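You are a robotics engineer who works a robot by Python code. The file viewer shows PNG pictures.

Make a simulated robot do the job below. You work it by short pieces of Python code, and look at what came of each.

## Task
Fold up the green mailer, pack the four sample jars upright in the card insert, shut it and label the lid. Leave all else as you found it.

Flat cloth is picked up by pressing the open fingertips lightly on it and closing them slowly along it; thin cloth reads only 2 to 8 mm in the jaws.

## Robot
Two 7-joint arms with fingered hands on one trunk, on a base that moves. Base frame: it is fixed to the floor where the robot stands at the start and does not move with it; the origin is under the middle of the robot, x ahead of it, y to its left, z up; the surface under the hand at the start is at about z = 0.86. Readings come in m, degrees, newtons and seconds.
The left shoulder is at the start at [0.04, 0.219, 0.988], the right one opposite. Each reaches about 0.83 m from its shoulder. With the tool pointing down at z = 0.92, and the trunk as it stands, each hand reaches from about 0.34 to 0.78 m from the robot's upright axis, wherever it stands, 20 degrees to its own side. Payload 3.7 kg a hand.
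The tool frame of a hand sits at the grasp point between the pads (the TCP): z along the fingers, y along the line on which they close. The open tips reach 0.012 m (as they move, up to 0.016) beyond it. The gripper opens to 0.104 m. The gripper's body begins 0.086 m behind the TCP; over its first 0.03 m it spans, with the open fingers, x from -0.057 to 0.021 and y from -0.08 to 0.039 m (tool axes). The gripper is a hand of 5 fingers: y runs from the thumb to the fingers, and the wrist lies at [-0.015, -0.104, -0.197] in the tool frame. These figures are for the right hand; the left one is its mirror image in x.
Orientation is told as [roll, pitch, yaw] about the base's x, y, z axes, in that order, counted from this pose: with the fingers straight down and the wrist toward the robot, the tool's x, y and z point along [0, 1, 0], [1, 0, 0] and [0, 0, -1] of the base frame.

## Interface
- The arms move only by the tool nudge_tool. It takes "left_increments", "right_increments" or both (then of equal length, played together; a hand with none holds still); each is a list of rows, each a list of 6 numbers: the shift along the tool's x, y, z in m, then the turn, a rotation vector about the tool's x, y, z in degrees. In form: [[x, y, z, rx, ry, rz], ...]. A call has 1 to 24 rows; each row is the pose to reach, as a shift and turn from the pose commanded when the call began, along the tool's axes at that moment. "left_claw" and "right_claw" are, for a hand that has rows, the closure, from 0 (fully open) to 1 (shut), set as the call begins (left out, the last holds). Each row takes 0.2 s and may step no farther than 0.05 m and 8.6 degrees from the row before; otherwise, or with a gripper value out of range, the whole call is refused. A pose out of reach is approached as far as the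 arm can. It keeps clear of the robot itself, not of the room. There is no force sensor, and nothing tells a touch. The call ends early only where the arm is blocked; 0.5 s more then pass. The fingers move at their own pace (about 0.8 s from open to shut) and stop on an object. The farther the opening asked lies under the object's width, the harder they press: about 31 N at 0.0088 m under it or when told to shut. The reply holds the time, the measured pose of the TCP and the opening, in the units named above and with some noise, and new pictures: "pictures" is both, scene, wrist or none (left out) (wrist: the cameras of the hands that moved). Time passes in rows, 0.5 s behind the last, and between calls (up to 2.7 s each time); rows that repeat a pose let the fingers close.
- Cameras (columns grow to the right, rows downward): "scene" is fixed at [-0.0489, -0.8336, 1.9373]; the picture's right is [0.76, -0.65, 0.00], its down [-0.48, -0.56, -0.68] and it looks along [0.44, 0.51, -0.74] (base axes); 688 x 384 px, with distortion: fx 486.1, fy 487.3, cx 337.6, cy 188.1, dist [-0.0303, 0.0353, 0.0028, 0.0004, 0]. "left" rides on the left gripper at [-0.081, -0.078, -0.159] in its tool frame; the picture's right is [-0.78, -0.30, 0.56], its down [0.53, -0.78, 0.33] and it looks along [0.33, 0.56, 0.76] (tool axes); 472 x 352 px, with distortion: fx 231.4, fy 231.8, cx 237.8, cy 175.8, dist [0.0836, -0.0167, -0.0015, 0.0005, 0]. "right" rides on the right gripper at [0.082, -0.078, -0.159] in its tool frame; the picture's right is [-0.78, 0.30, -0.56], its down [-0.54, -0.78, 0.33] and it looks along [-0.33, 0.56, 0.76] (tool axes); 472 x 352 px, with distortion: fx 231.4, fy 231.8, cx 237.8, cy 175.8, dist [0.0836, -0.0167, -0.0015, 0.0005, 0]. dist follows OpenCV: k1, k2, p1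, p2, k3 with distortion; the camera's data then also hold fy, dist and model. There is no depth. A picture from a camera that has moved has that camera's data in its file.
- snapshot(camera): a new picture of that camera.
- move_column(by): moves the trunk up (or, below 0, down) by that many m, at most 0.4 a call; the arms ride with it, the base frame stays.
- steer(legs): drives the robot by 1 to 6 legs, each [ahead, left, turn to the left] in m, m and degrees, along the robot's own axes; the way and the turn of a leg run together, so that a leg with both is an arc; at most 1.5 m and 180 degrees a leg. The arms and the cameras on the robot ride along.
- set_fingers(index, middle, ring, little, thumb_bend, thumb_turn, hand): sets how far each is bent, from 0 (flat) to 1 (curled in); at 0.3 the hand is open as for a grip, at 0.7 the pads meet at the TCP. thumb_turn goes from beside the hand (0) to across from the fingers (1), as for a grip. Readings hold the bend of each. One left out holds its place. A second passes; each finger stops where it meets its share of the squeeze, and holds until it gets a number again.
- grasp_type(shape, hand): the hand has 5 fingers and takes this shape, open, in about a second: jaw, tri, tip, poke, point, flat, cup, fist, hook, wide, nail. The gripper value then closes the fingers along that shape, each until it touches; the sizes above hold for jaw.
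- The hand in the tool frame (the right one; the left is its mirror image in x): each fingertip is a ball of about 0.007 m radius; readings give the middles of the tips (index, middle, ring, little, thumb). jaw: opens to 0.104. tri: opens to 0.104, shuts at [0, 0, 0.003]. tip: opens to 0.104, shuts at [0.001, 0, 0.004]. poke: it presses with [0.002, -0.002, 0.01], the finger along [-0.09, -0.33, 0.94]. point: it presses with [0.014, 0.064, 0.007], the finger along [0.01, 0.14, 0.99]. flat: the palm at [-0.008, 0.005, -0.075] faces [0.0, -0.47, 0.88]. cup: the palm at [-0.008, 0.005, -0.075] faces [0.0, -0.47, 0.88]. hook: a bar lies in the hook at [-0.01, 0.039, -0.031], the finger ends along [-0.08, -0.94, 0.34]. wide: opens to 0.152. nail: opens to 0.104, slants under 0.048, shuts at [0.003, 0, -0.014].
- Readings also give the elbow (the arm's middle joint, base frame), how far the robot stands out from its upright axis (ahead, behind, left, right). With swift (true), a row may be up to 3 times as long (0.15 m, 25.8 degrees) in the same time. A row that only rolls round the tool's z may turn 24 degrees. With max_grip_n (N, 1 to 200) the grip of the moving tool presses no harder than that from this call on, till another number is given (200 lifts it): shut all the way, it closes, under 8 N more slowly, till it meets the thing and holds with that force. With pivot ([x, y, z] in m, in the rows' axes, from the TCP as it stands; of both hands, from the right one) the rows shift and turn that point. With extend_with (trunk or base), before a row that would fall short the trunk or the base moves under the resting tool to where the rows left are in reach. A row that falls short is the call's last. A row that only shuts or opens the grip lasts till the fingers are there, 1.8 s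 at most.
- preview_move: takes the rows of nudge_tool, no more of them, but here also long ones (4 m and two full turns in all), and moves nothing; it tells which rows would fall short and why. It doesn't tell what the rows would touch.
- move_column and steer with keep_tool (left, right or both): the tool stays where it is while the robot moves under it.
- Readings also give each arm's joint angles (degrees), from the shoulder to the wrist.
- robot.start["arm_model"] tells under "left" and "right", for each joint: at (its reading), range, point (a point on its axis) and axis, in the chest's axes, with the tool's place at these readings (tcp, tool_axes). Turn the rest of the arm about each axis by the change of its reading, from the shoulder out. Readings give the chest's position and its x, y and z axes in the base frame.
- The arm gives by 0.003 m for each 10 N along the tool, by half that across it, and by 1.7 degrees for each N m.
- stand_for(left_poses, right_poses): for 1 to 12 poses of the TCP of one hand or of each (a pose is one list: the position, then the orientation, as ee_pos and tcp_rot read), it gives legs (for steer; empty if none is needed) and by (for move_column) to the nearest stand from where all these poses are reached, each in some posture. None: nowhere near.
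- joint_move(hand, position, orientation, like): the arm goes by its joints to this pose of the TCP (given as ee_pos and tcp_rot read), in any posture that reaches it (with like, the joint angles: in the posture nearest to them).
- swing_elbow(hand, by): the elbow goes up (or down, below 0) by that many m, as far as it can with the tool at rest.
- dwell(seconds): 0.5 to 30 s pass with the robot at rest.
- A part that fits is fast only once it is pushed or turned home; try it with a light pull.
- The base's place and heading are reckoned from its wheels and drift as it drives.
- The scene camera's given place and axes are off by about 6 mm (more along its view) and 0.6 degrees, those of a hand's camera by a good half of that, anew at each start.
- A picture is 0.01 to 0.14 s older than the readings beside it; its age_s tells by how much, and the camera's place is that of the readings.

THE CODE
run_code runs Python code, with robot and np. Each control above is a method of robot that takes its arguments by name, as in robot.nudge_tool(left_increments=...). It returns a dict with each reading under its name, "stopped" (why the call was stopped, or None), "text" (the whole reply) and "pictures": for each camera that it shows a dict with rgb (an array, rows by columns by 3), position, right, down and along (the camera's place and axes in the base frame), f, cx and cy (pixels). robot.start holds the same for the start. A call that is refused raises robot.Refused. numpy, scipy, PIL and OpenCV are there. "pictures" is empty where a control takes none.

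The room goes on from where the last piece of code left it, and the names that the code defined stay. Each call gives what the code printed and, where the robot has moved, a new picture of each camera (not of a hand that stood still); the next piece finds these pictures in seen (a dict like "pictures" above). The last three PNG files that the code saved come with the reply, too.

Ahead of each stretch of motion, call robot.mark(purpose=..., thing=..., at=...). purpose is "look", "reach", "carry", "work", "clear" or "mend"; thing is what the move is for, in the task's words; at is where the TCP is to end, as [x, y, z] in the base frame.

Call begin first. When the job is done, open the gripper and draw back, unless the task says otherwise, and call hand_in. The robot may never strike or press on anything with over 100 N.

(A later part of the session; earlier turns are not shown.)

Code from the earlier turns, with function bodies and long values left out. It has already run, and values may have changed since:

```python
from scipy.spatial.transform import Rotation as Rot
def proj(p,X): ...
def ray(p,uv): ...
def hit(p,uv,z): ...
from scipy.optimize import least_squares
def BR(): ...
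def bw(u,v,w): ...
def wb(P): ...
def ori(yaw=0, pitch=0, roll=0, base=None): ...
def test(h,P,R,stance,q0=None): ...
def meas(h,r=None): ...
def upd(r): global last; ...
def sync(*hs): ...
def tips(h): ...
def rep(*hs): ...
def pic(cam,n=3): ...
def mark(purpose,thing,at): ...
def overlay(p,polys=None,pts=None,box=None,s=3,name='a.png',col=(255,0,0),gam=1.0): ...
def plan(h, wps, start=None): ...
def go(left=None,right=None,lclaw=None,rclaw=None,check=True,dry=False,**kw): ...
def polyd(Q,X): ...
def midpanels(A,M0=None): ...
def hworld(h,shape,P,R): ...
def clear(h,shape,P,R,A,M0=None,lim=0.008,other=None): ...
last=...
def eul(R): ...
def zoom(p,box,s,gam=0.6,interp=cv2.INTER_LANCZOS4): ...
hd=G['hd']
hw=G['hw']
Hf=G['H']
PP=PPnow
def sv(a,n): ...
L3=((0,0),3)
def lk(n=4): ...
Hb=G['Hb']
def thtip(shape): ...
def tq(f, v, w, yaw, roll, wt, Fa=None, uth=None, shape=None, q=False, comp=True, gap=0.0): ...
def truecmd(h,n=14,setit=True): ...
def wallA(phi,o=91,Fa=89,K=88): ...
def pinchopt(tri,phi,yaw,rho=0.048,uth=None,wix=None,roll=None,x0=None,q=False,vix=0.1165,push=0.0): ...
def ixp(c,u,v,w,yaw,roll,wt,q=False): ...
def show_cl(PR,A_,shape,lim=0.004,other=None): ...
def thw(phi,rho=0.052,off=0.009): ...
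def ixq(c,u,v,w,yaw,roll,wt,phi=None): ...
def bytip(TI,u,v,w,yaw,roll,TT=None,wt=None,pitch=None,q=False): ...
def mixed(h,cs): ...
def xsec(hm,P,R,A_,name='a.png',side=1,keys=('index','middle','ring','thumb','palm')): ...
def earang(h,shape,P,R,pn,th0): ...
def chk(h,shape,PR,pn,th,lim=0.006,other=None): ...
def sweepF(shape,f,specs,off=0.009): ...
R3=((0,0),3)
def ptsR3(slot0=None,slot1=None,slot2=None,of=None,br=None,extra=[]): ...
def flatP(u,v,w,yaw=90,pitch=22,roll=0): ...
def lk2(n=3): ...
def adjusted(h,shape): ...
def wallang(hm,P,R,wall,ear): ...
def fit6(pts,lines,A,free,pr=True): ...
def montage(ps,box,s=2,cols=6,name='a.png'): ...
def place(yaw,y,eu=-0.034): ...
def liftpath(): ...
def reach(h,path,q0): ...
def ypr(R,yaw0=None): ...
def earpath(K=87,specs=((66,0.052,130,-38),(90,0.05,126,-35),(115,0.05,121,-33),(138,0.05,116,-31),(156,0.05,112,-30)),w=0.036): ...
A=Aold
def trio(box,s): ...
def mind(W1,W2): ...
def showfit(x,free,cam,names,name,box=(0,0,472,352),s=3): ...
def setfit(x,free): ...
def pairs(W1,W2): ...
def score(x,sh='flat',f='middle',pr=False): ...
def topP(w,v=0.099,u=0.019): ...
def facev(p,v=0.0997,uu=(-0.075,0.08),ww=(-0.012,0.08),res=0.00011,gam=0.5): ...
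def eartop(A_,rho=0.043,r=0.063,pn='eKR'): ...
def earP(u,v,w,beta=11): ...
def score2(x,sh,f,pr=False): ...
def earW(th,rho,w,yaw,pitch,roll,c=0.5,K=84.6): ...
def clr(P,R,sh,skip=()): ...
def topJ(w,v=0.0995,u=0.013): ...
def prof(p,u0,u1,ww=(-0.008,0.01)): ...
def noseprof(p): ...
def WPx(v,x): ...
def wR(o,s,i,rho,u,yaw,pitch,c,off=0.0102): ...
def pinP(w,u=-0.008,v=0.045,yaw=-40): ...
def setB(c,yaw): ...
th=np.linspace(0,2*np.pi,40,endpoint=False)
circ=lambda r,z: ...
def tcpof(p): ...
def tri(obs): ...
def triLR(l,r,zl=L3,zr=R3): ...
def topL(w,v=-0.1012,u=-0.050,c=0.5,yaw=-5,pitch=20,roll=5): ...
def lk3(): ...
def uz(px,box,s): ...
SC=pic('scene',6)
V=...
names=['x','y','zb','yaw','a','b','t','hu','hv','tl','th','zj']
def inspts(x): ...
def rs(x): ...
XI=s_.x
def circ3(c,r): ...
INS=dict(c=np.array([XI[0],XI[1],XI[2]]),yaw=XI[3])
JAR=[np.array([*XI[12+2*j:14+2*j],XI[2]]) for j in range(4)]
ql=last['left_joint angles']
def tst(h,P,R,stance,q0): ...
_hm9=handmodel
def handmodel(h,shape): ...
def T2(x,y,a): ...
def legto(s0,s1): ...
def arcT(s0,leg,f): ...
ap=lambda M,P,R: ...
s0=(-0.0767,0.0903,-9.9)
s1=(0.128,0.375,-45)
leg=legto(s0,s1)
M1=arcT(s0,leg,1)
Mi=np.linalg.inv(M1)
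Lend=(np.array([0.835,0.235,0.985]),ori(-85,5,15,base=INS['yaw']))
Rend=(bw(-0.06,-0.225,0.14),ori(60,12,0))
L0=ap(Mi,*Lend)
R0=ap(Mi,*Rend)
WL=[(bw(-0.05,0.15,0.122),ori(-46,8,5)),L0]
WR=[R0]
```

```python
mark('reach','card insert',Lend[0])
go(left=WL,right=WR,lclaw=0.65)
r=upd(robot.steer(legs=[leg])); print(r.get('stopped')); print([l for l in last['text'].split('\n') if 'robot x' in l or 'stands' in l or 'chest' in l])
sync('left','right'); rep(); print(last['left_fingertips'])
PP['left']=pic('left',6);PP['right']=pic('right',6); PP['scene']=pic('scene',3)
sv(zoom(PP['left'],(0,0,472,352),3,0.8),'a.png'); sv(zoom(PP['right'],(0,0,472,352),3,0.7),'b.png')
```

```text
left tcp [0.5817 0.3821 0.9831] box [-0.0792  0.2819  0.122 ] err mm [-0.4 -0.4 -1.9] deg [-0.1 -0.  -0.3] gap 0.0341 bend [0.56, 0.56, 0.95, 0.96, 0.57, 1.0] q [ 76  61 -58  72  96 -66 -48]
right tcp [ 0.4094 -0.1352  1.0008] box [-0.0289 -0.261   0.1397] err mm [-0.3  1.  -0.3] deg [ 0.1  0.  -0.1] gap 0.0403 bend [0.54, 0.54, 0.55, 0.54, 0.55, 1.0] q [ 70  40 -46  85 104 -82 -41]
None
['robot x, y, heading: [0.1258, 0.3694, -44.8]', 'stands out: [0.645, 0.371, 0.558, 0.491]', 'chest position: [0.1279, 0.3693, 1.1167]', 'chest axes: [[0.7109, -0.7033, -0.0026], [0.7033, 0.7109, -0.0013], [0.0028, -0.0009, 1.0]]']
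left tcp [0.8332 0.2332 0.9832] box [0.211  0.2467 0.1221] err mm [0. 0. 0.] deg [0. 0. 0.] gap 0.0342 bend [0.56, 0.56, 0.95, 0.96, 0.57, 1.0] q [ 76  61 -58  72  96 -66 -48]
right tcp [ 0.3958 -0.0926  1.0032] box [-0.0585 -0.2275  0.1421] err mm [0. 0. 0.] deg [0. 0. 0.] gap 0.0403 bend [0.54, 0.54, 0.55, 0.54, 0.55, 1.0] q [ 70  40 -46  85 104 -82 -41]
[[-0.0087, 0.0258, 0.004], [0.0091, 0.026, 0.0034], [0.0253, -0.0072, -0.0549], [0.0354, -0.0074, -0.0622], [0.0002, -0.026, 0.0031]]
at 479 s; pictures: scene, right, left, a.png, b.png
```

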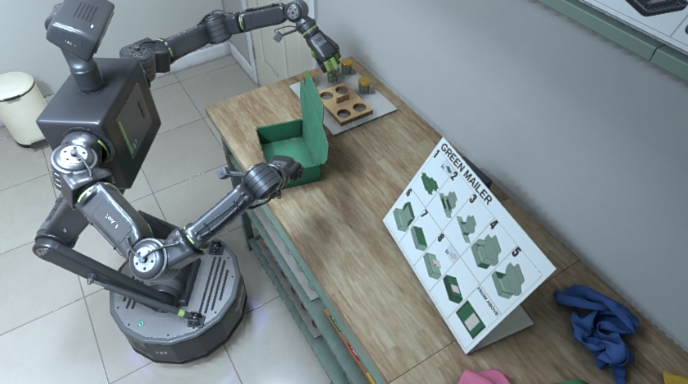

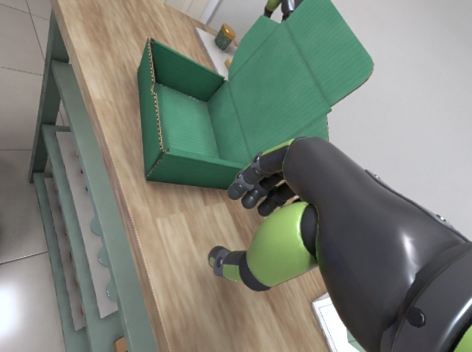

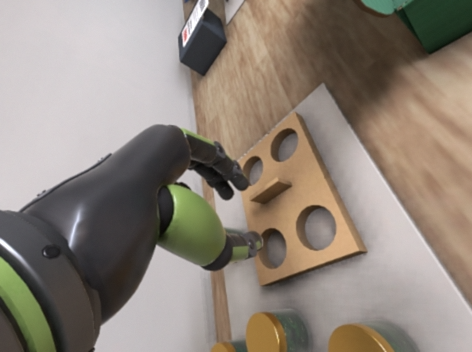

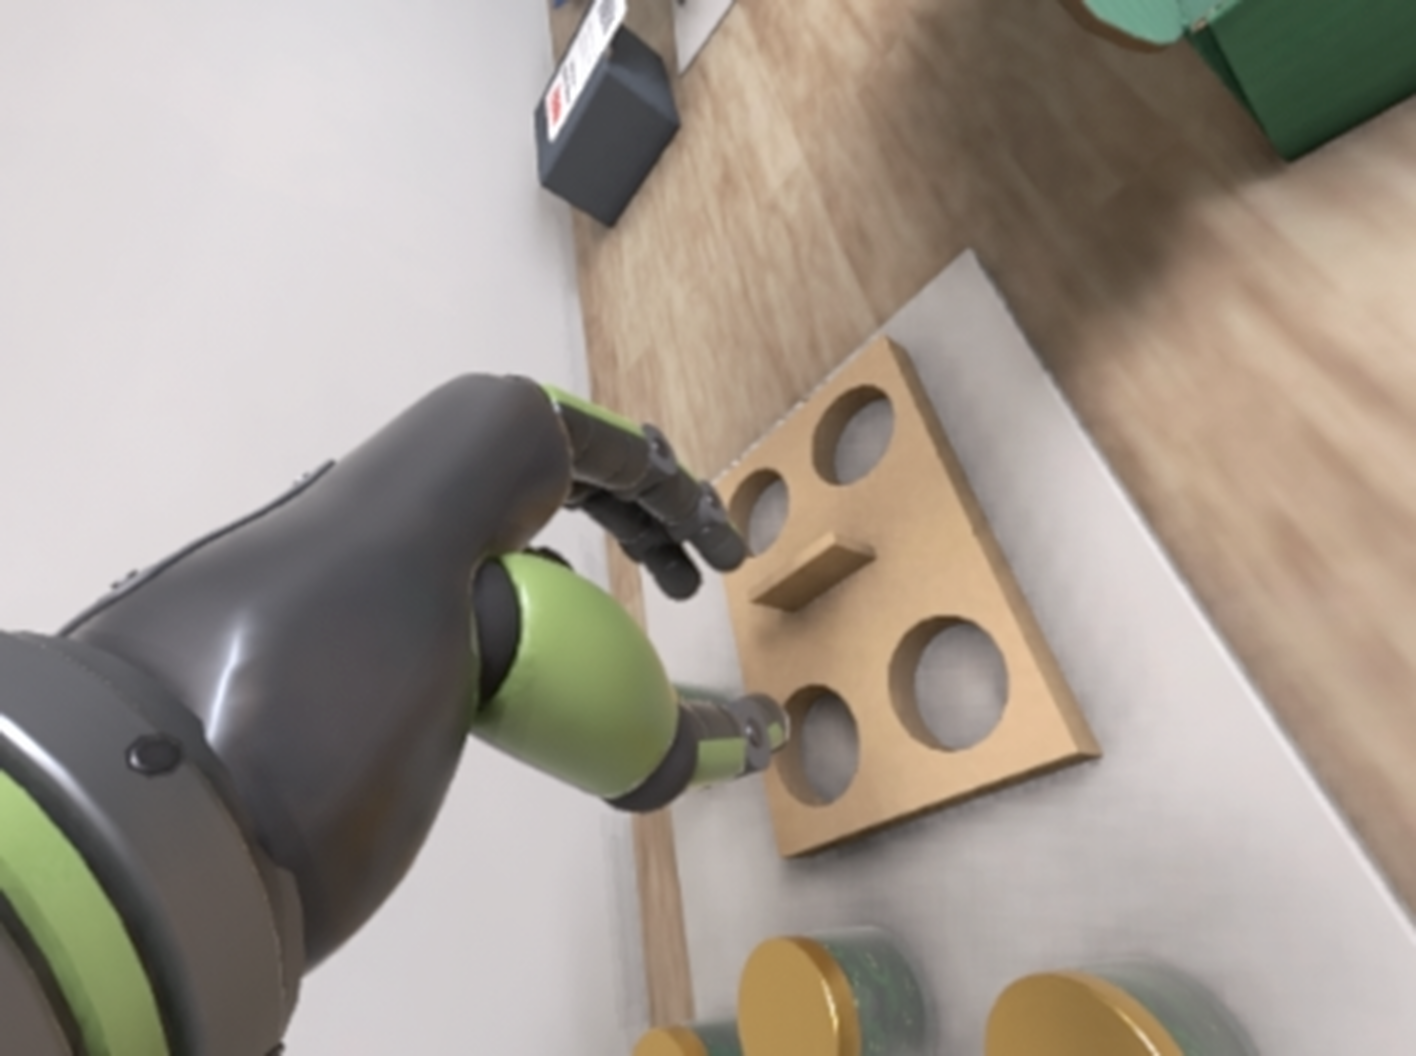

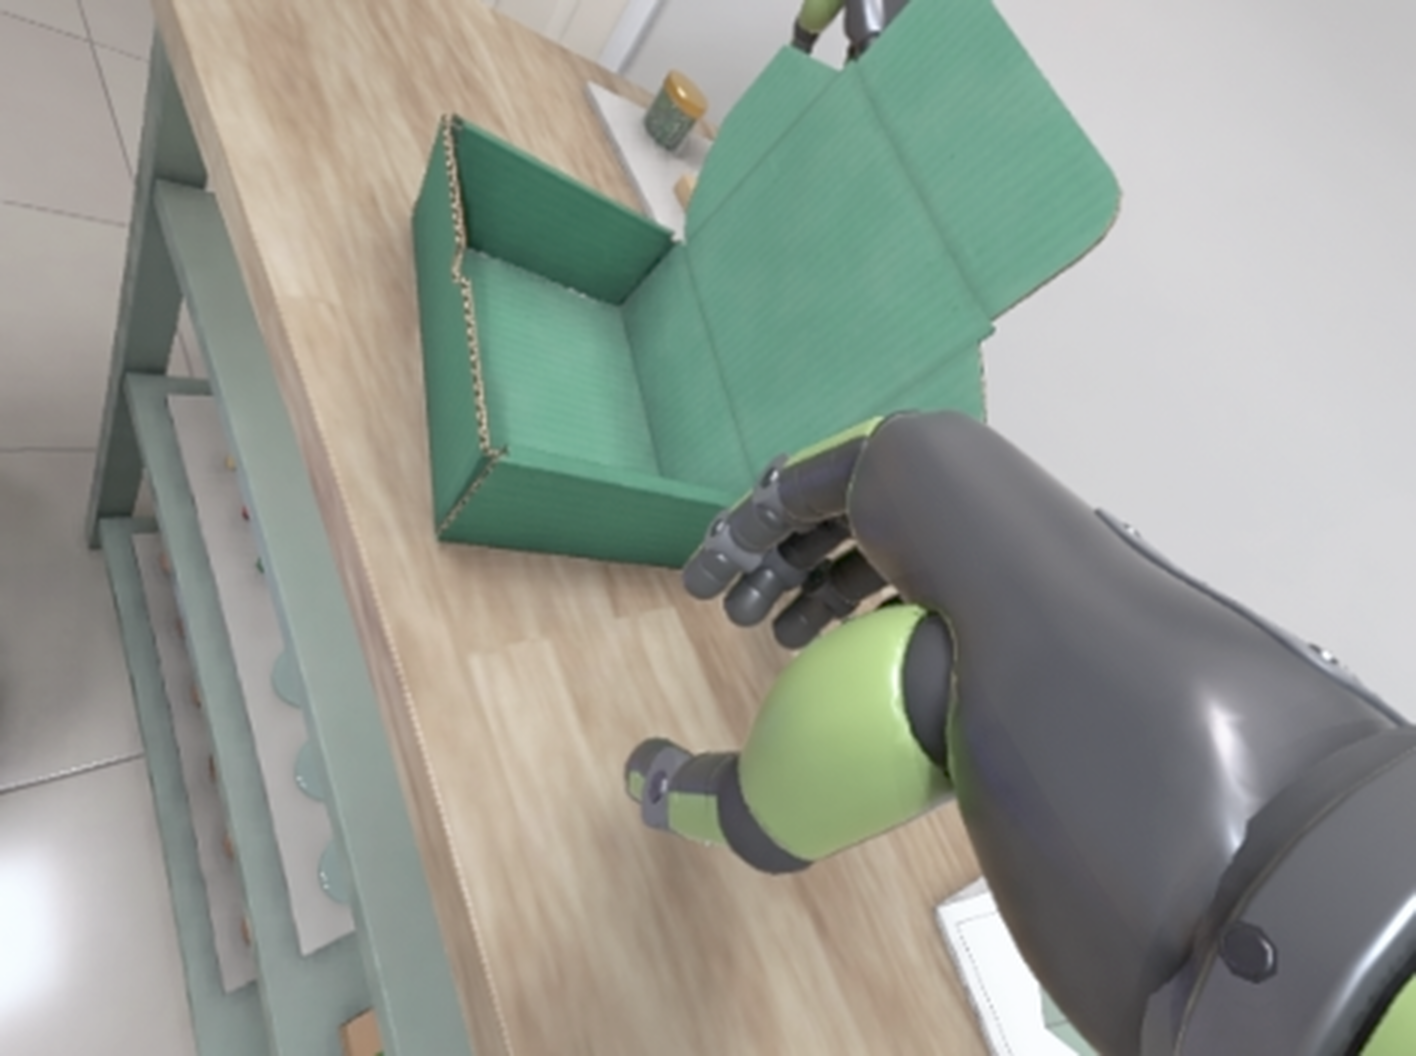

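```python
st=(0.1258,0.3694,-44.8,1.117)
V2=V+[(PP['left'],(0,0),3,dict(tNR=(885,337),tNL=(1080,755),tFL=(786,857),bNL=(1102,755),bNR=(903,347),hNR=(853,435),hNL=(948,683),hFL=(818,744),TtNl=(834,537),TtFl=(752,602),TbNl=(876,555),TbFl=(790,613)))]
def inspts2(x):
    o=inspts(x); Rz=Rot.from_euler('z',x[3],degrees=True).as_matrix()
    for n in ['TtN','TtF','TbN','TbF']: o[n+'l']=o[n]+Rz@[0,0.003,0]
    return o
def rs(x):
    o=inspts2(x);r=[]; M=T2(x[30],x[31],0)@T2(0.85,0.2,0)@T2(0,0,x[32])@T2(-0.85,-0.2,0)
    for k,(p,bx,s,dd) in enumerate(V2):
        off=x[20+2*k:22+2*k]
        for n,px in dd.items():
            X=o[n] if k==4 else (M@np.r_[o[n],1])[:3]
            r+=list(np.ravel(proj(p,X))+off-uz(px,bx,s))
        r+=list(off/ (1.5 if k<3 else 4 if k==3 else 0.3))
    r.append((x[2]-0.865)/0.0015)
    return np.array(r)
s_=least_squares(rs,list(XI)+[0]*5,x_scale=[.001]*3+[.3]+[.001]*16+[.3]*10+[.001,.001,.3],loss='soft_l1'); XJ=s_.x
print(dict(zip(names,np.round(XJ[:12],4).tolist()))); print(np.round(XJ[12:20].reshape(4,2),4)); print(np.round(XJ[20:],4),np.round(np.sqrt(np.mean(s_.fun**2)),2)); print(np.round(s_.fun[-27:-3],1))
o=inspts2(XJ)
po={n:circ3(o[n],0.023) for n in o if n[0]=='h'}; po.update({n:circ3(o[n],0.021) for n in o if n[0]=='J'}); po.update({n+'b':circ3(o[n]-[0,0,XJ[11]],0.020) for n in o if n[0]=='J'})
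po['top']=np.array([o[n] for n in('tNL','tNR','tFR','tFL')]); po['tab']=np.array([o[n] for n in('TtNl','TtFl','TbFl','TbNl')])
overlay(PP['left'],po,pts=list(tips('left')),box=(200,100,420,352),s=5,name='a.png')
pts=[('right','oR',-0.0722,-hw,-0.003,(441,541),R3),('right','F',-(hd+Hf),-0.105,-0.0015,(487,450),R3),('right','F',-(hd+Hf),0.105,-0.0015,(447,116),R3),
('right','base',0.0693,0.0998,0,(621,304),R3),('right','lid',hd+Hb+0.1385,0.0965,0,(853,62),R3),('right','lid',hd+Hb+0.1385,-0.0965,0,(994,328),R3),('right','K',hd+Hb,0.105,0,(684,243),R3),('right','oL',-0.0722,hw,-0.003,(413,213),R3),
('left','oL',0.0722,hw,-0.003,(1290,160),L3)]
x=fit6(pts,[],A,['lid'])
```

```text
{'x': 0.8468, 'y': 0.1777, 'zb': 0.8669, 'yaw': -9.7278, 'a': 0.0934, 'b': 0.0637, 't': 0.0166, 'hu': 0.0324, 'hv': 0.0588, 'tl': 0.025, 'th': 0.0262, 'zj': 0.0493}
[[0.833  0.3484]
 [0.9168 0.3122]
 [0.9905 0.318 ]
 [0.9554 0.1848]]
[ 0.1151 -1.0242 -1.2298 -0.5218  1.0956 -1.8414 -1.9471  1.1306 -0.0141
 -0.0171  0.0109  0.0094  0.1841] 0.5
[-0.9 -0.9 -0.6 -1.1 -0.9  0.5  0.6  0.2  0.6  0.7 -0.4 -0.1 -0.5 -0.4
 -0.7  0.3  1.1  1.3  0.  -0.3  1.3  0.3  1.5 -0.4]
d(uvw) [ 0.5 -4.8  2.1] rot [0.1  0.41 0.06] {'lid': np.float64(2.3)} [0.9 0.9 0.7 1.7 0.4 0.6 1.7 0.7 0.9] []
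at 479 s; pictures: a.png
```

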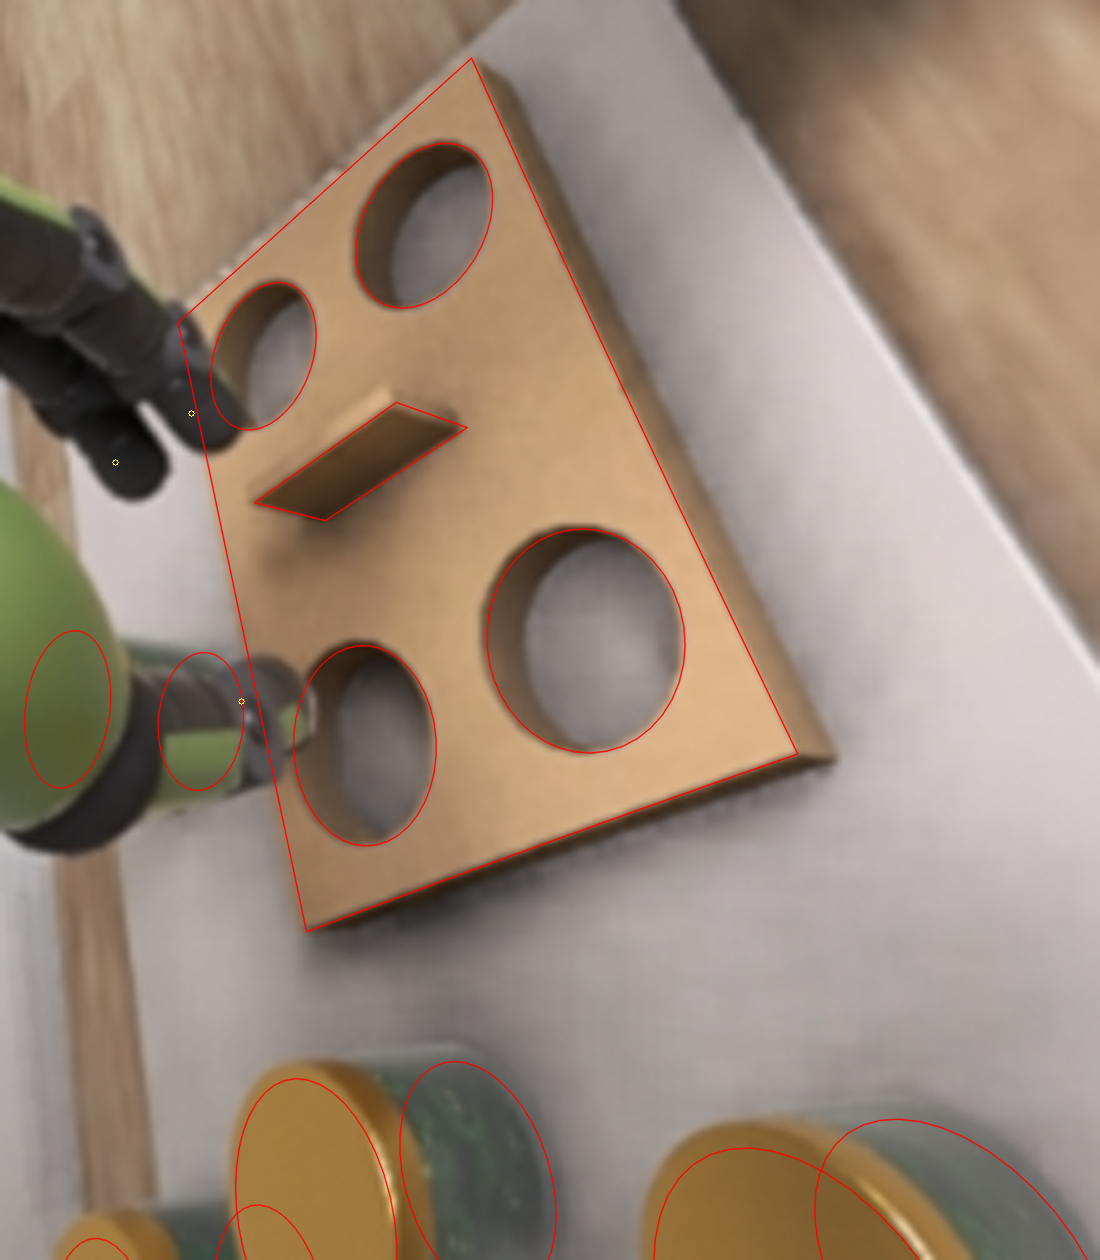

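```python
setfit(x,['lid'])
INS=dict(c=np.array([XJ[0],XJ[1],0.866]),yaw=XJ[3]); JAR=[np.array([*XJ[12+2*j:14+2*j],0.866]) for j in range(4)]
Ri=Rot.from_euler('z',INS['yaw'],degrees=True).as_matrix()
Rg=ori(-90,2,15,base=INS['yaw']); Pg=INS['c']+Ri@[-0.002,0,0.0365]
WL=[(Pg+Ri@[-0.006,0.006,0.04],Rg,2),(Pg+Ri@[-0.001,0,0.012],Rg,2),(Pg,Rg,2)]
print(reach('left',[w[:2] for w in WL],last['left_joint angles']))
mark('reach','card insert',Pg)
go(left=WL)
print('err',np.round(Ri.T@(meas('left')[0]-Pg)*1000,1))
PP['left']=pic('left',4)
po={'tab':np.array([o[n] for n in('TtNl','TtFl','TbFl','TbNl')]),'top':np.array([o[n] for n in('tNL','tNR','tFR','tFL')])}
overlay(PP['left'],po,pts=list(tips('left')),box=(150,80,400,330),s=5,name='a.png',gam=0.7)
```

```text
B [0.5393 0.0876 0.8611] -23.7
('46 47 47', array([ 69,  45, -49,  55,  87, -67, -60]))
left tcp [0.8453 0.1788 0.902 ] box [0.2437 0.2063 0.0409] err mm [ 0.1  0.8 -0.5] deg [0.1 0.  0.1] gap 0.0342 bend [0.56, 0.56, 0.95, 0.96, 0.57, 1.0] q [ 73  48 -59  56  94 -63 -60]
err [ 0.3  0.8 -0.5]
at 481 s; pictures: scene, left, a.png
```

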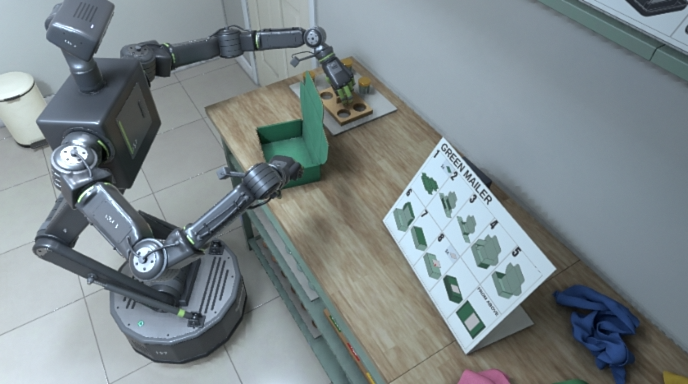

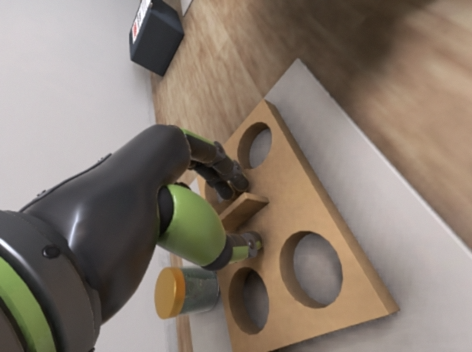

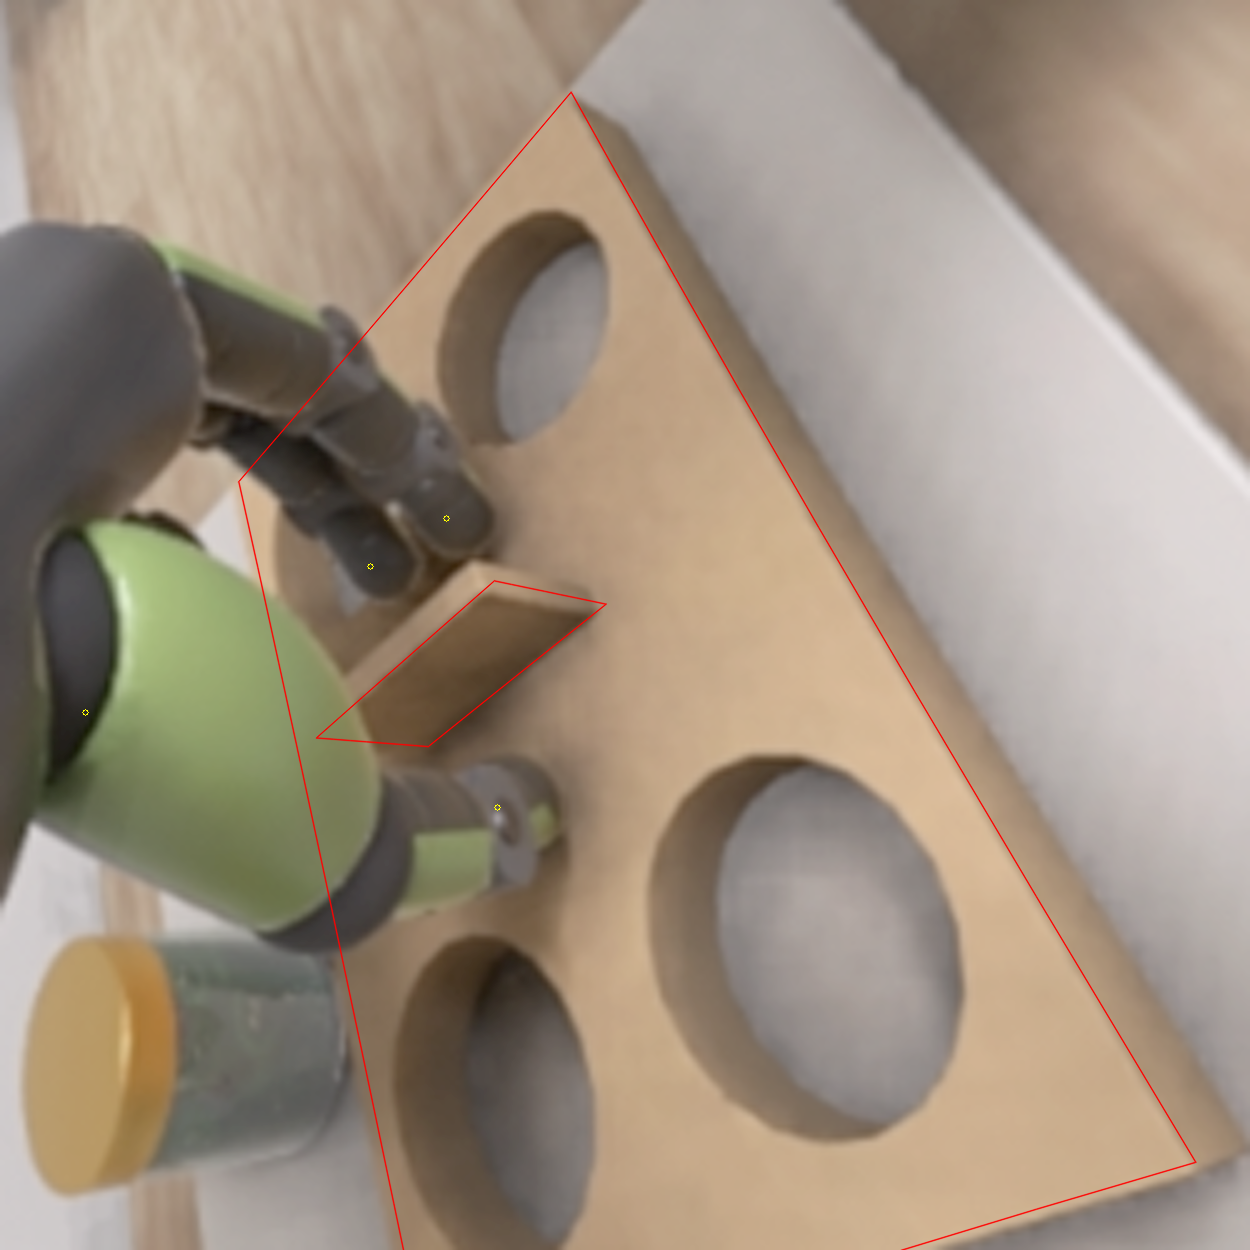

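```python
go(left=[(Pg,Rg,2)],lclaw=1.0,max_grip_n=18)
print(last['left_fingertips'])
mark('carry','card insert',bw(0,0,0.036))
Pup=Pg+Ri@[-0.012,0.012,0.075]
go(left=[(Pg+[0,0,0.012],Rg,1),(Pg+Ri@[-0.002,0.002,0.04],Rg,1),(Pup,Rg,1)])
print(last['left_fingertips'])
PP['left']=pic('left',6); sv(zoom(PP['left'],(150,80,420,352),5,0.7),'a.png')
```

```text
left tcp [0.8448 0.1789 0.9022] box [0.2432 0.2062 0.0411] err mm [-0.4  0.7 -0.3] deg [-0.1 -0.   0. ] gap 0.0041 bend [0.7, 0.71, 0.96, 0.97, 0.66, 1.0] q [ 73  48 -59  56  94 -63 -60]
[[-0.0092, 0.0037, 0.0038], [0.0087, 0.0048, 0.0029], [0.0251, -0.0063, -0.0566], [0.0374, -0.0076, -0.0628], [-0.0001, -0.0124, 0.0027]]
left tcp [0.8323 0.1917 0.9763] box [0.2266 0.2129 0.1152] err mm [-2.4 -1.3 -1.2] deg [ 0.1 -0.1  0. ] gap 0.0019 bend [0.7, 0.71, 1.0, 1.0, 0.67, 1.0] q [ 80  51 -59  63  93 -70 -53]
[[-0.0092, 0.0037, 0.0038], [0.0078, 0.0048, 0.0035], [0.0261, -0.006, -0.0651], [0.0366, -0.0062, -0.07], [0.0006, -0.012, 0.0028]]
at 484 s; pictures: scene, left, a.png
```

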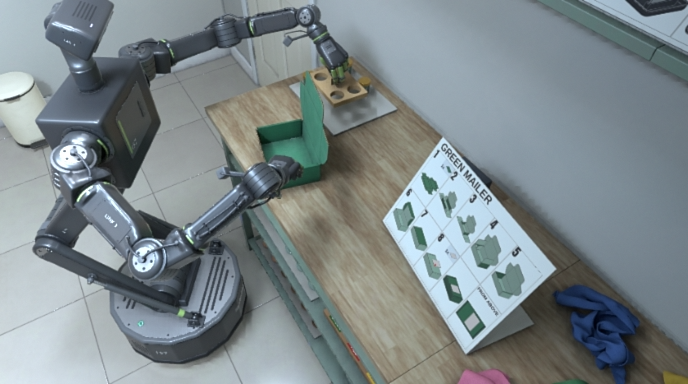

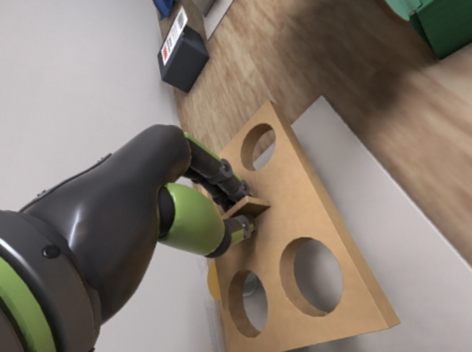

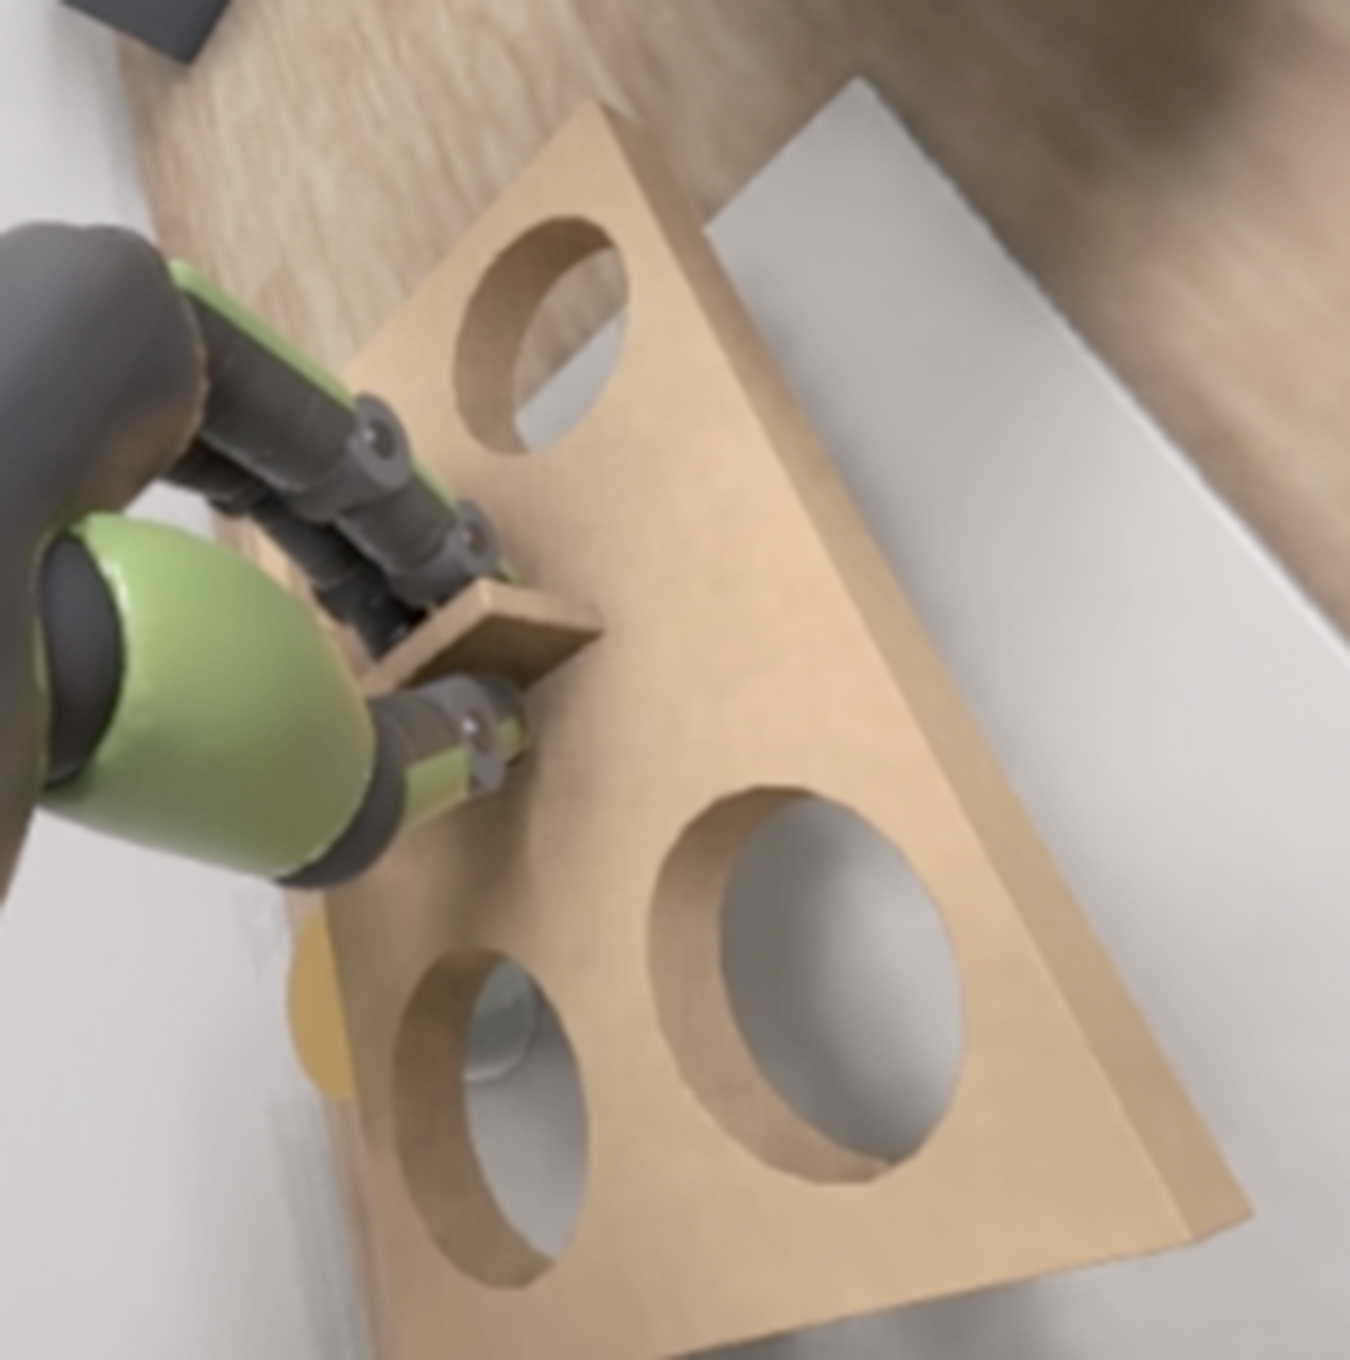

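```python
IG=dict(a=0.0937,b=0.0639,t=0.0168,hu=0.0325,hv=0.059,tl=0.025,th=0.0262,r=0.0232,tt=0.0025)
def ipt(n,g=IG):
    if n[0] in 'tbh':
        su=-1 if n[1]=='N' else 1; s2=1 if n[2]=='L' else -1
        return np.array([su*g['hu'],s2*g['hv'],g['t']]) if n[0]=='h' else np.array([su*g['b'],s2*g['a'],g['t'] if n[0]=='t' else 0])
    su=-1 if n[2]=='N' else 1; return np.array([su*g['tl'],g['tt']*(1 if n[3]=='l' else -1),g['t']+(g['th'] if n[1]=='t' else 0)])
def rayd(p,px):
    r_=ray(p,px); r_=r_[1] if isinstance(r_,tuple) else r_; r_=np.ravel(r_); return r_/np.linalg.norm(r_)
def fitins(obs,c0,R0,flat=False,g=IG,pr=True):
    # obs: (picture,(x0,y0),scale,points{name:px},circles{name:[px]},lines{(n1,n2):[px]})
    def rs(x):
        c=c0+x[:3]; R=Rot.from_rotvec(x[3:6],degrees=True).as_matrix()@R0; r=[]
        for p,bx,s,pt,ci,li in obs:
            cc=np.array(p['position'])
            for n,px in pt.items(): r+=list(np.ravel(proj(p,c+R@ipt(n,g)))-uz(px,bx,s))
            for n,pxs in ci.items():
                C=c+R@ipt(n,g); Q=proj(p,C+g['r']*(np.outer(np.cos(TH2),R[:,0])+np.outer(np.sin(TH2),R[:,1]))); c2=Q.mean(0)
                for px in pxs:
                    q=uz(px,bx,s); d=np.linalg.norm(Q-q,axis=1); j=d.argmin(); t_=Q[(j+1)%len(Q)]-Q[j-1]; nn=np.array([t_[1],-t_[0]])/np.linalg.norm(t_); r.append(float((q-Q[j])@nn))
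            for (n1,n2),pxs in li.items():
                nn=np.cross(c+R@ipt(n1,g)-cc,c+R@ipt(n2,g)-cc); nn/=np.linalg.norm(nn)
                for px in pxs: r.append(float(nn@rayd(p,uz(px,bx,s)))*p['f'])
        if flat: r+=[x[2]/0.001,x[3]/0.1,x[4]/0.1]
        return np.array(r)
    s_=least_squares(rs,np.zeros(6),x_scale=[.001]*3+[.3]*3,loss='soft_l1',diff_step=None)
    if pr: print('res',np.round(s_.fun,1))
    return c0+s_.x[:3],Rot.from_rotvec(s_.x[3:6],degrees=True).as_matrix()@R0
TH2=np.linspace(0,2*np.pi,180,endpoint=False)
def inspolys(c,R,g=IG):
    f=lambda n:c+R@ipt(n,g); po={'top':np.array([f(n) for n in('tNL','tNR','tFR','tFL')]),'bot':np.array([f(n) for n in('bNL','bNR','bFR','bFL')]),'tab':np.array([f(n) for n in('TtNl','TtFl','TbFl','TbNl')])}
    for n in('hNL','hNR','hFL','hFR'): po[n]=f(n)+g['r']*(np.outer(np.cos(th),R[:,0])+np.outer(np.sin(th),R[:,1]))
    return po
Pm,Rm=meas('left')
obs=[(PP['left'],(150,80),5,dict(tNR=(597,97),bNR=(652,122),tNL=(1195,1240),bNL=(1252,1215),TtNl=(495,612),TbNl=(605,632),TtNr=(480,580)),
 dict(hNR=[(455,370),(565,215),(630,290),(510,455)],hNL=[(647,920),(780,785),(967,1030),(840,1185)],hFL=[(392,1090),(480,947),(590,1140),(510,1289)]),{('tNL','tFL'):[(680,1355)],('tNR','tFR'):[(350,368)],('tFL','tFR'):[(325,910),(390,1300)]})]
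ci,Ri2=fitins(obs,Pm-Ri@[-0.002,0,0.0365],Ri)
print('in hand (insert axes)',np.round(Ri.T@(ci-Pm),4),'rot',np.round(Ri.T@Rot.from_matrix(Ri2@Ri.T).as_rotvec(degrees=True),2))
HI=(Rm.T@(ci-Pm),Rm.T@Ri2)
overlay(PP['left'],inspolys(ci,Ri2),box=(150,80,420,352),s=5,name='a.png',gam=0.7)
```

```text
res [-0.9 -0.3 -0.6  1.7 -0.7  0.3  0.1  0.2  0.1 -1.3  1.2 -0.6  1.4 -0.4
 -0.1  0.1 -0.2 -1.  -1.  -0.7 -0.1 -0.3  0.1 -1.2 -0.5  0.3 -0.1 -0.2
 -0.1 -0.3]
in hand (insert axes) [ 0.0028  0.0031 -0.0329] rot [ 1.01  0.25 -2.04]
at 484 s; pictures: a.png
```

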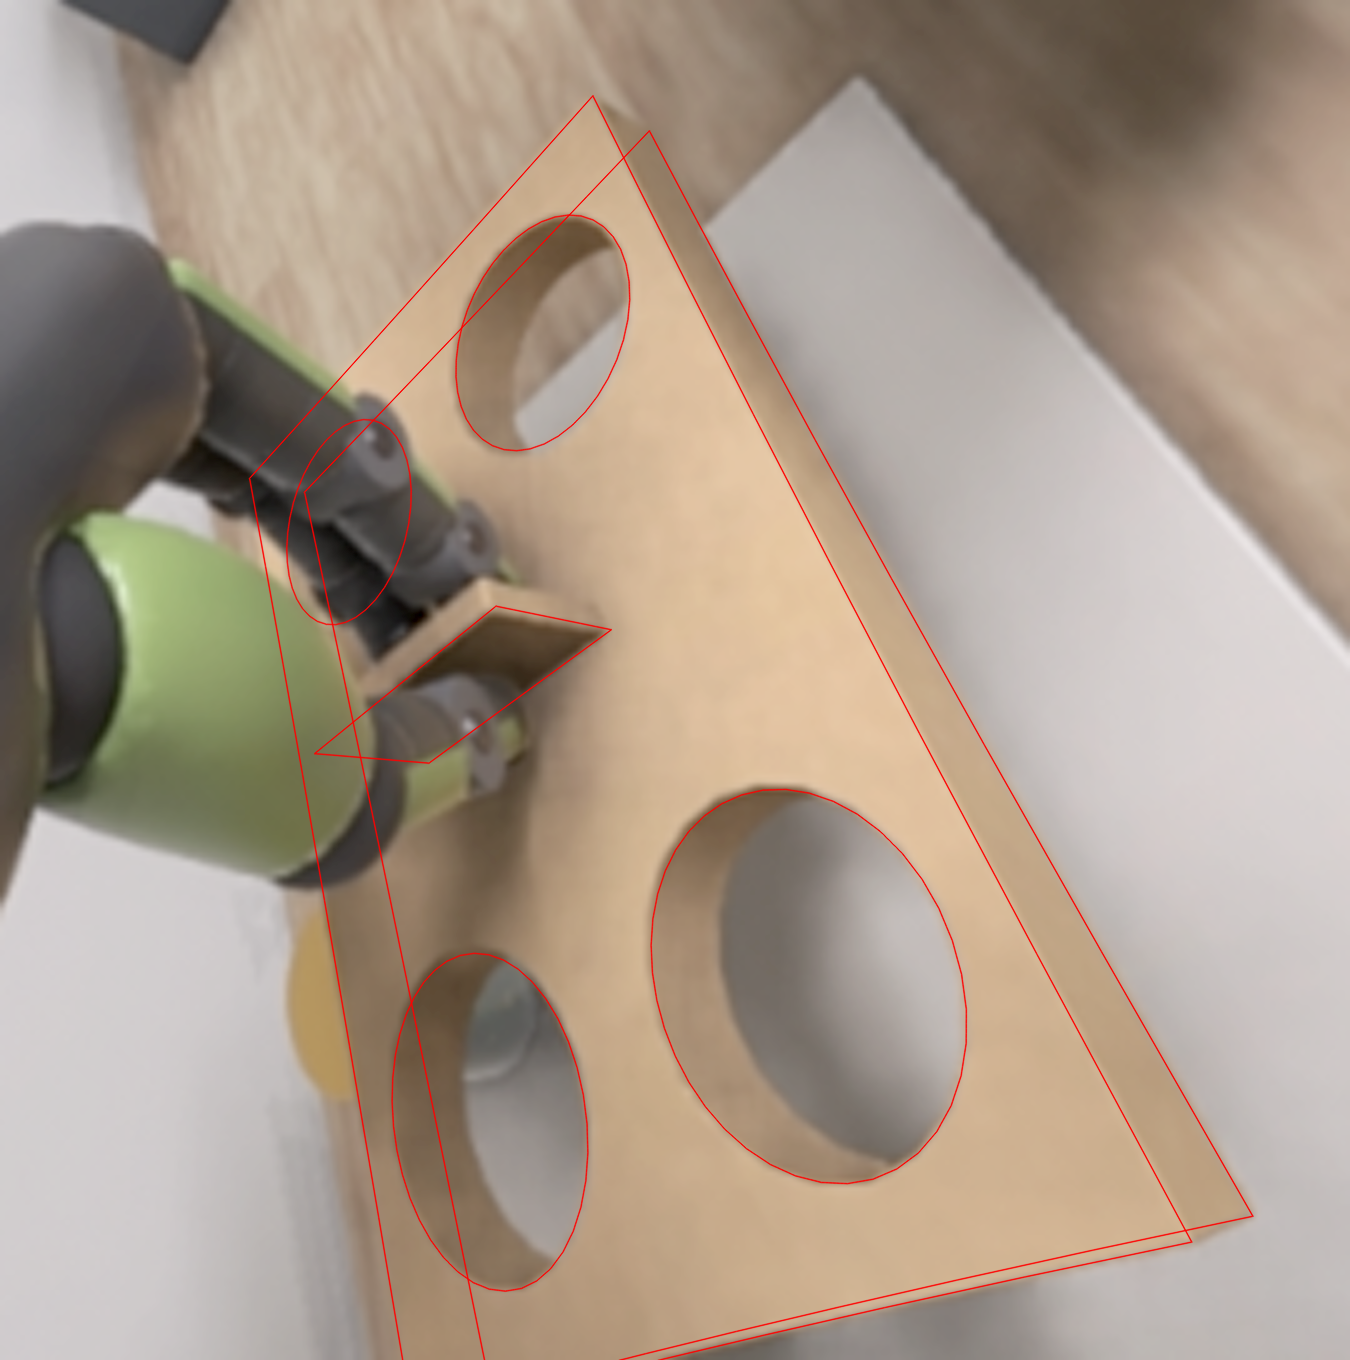

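```python
def insP(u,v,w,yaw=0):
    Rw=BR()@Rot.from_euler('z',yaw,degrees=True).as_matrix(); R=Rw@HI[1].T; return bw(u,v,w)-R@HI[0],R
def insclear(P,R,A_=None):
    c=P+R@HI[0]; Rw=R@HI[1]; a,b=0.095,0.065
    Q=np.vstack([np.linspace(p1,p2,12) for p1,p2 in [((-b,-a),(b,-a)),((b,-a),(b,a)),((b,a),(-b,a)),((-b,a),(-b,-a))]])
    X=np.vstack([c+np.c_[Q,np.full(len(Q),z)]@Rw.T for z in (0,0.017)])
    return sorted((round(float(polyd(Qp,X).min()-0.0015)*1000),n) for n,Qp in midpanels(A_ or A).items())[:2]
print(np.round(wb(ci),3))
WL=[(*insP(0.185,0.265,0.092,10),),(*insP(0.10,0.288,0.092,6),),(*insP(0.025,0.262,0.092,3),),(*insP(-0.008,0.19,0.092,0),),(*insP(-0.010,0.07,0.090,0),),(*insP(-0.002,0.0,0.080,0),0.025)]
Wr=hworld('right',0.6,*meas('right'))
for P,R in plan('left',WL): print(np.round(wb(P),3),insclear(P,R),clear('left',('tri',1.0),P,R,A,lim=0.03)[:1],round(mind(hworld('left',('tri',1.0),P,R),Wr)*1000))
print(reach('left',plan('left',WL),last['left_joint angles']))
go(left=WL,dry=True);
```

```text
[0.229 0.217 0.082]
[0.206 0.238 0.121] [(63, 'fL'), (88, 'lid')] [] 438
[0.183 0.262 0.125] [(43, 'fL'), (83, 'lid')] [] 449
[0.154 0.27  0.125] [(21, 'fL'), (73, 'oL')] [] 444
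[0.126 0.277 0.125] [(29, 'fL'), (73, 'oL')] [] 442
[0.097 0.285 0.125] [(39, 'fL'), (82, 'oL')] [] 441
[0.072 0.277 0.125] [(33, 'fL'), (74, 'oL')] [] 427
[0.047 0.268 0.125] [(27, 'fL'), (67, 'oL')] [] 414
[0.022 0.259 0.125] [(20, 'fL'), (60, 'oL')] [] 402
[0.011 0.235 0.125] [(9, 'fL'), (40, 'oL')] [] 378
[0.    0.211 0.125] [(15, 'fL'), (25, 'lid')] [] 353
[-0.011  0.187  0.125] [(23, 'fL'), (23, 'lid')] [] 329
[-0.011  0.157  0.124] [(23, 'fL'), (23, 'lid')] [] 299
[-0.012  0.127  0.124] [(23, 'iL'), (23, 'lid')] [] 269
[-0.012  0.097  0.123] [(23, 'oL'), (23, 'sL')] [] 239
[-0.013  0.067  0.123] [(23, 'F'), (23, 'iL')] [] 209
[-0.01   0.044  0.12 ] [(19, 'oL'), (19, 'sL')] [] 186
[-0.008  0.021  0.116] [(15, 'iL'), (15, 'sL')] [] 163
[-0.005 -0.003  0.113] [(13, 'iL'), (13, 'iR')] [] 140
('43 42 43 44 45 41 35 30 26 24 21 21 21 22 24 26 29 32', array([ 81,  45, -70, 112,  76, -64,  -4]))
18 rows every row is in reach
left fingertips at the last pose, as now bent (base frame): [[0.525, 0.087, 0.966], [0.54, 0.08, 0.972], [0.543, 0.094, 1.041], [0.553, 0.091, 1.049], [0.539, 0.099, 0.969]]
at 484 s; pictures: scene
```

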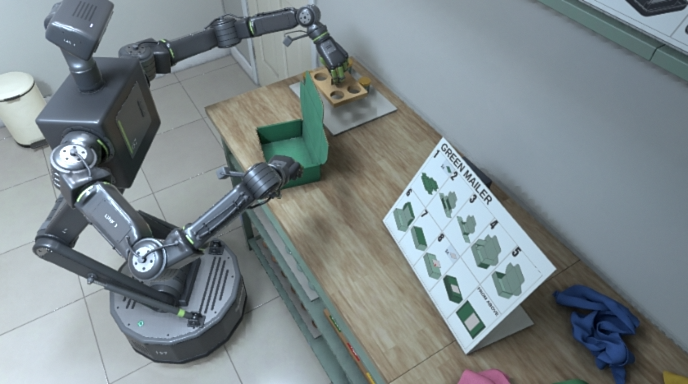

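```python
WL=[(*insP(0.195,0.275,0.092,10),),(*insP(0.10,0.297,0.092,6),),(*insP(0.015,0.28,0.092,3),),(*insP(-0.022,0.21,0.092,0),),(*insP(-0.014,0.07,0.090,0),),(*insP(-0.002,0.0,0.078,0),0.025)]
print([insclear(P,R)[0] for P,R in plan('left',WL)])
mark('carry','card insert',insP(0.002,0,0)[0])
go(left=WL)
lk2(6)
```

```text
[(69, 'fL'), (54, 'fL'), (32, 'fL'), (36, 'fL'), (47, 'fL'), (45, 'fL'), (41, 'fL'), (37, 'fL'), (26, 'fL'), (31, 'fL'), (25, 'oL'), (24, 'eKL'), (23, 'oL'), (23, 'iL'), (22, 'oL'), (23, 'F'), (18, 'oL'), (14, 'iL'), (11, 'iR')]
left tcp [0.5344 0.0875 0.9714] box [-0.0045 -0.002   0.1103] err mm [ 0.4  0.5 -0.6] deg [-0.1 -0.3  0.1] gap 0.0022 bend [0.7, 0.71, 1.0, 1.0, 0.66, 1.0] q [ 75  43 -63 113  73 -69  -5]
at 488 s; pictures: scene, left, a.png, b.png, c.png
```

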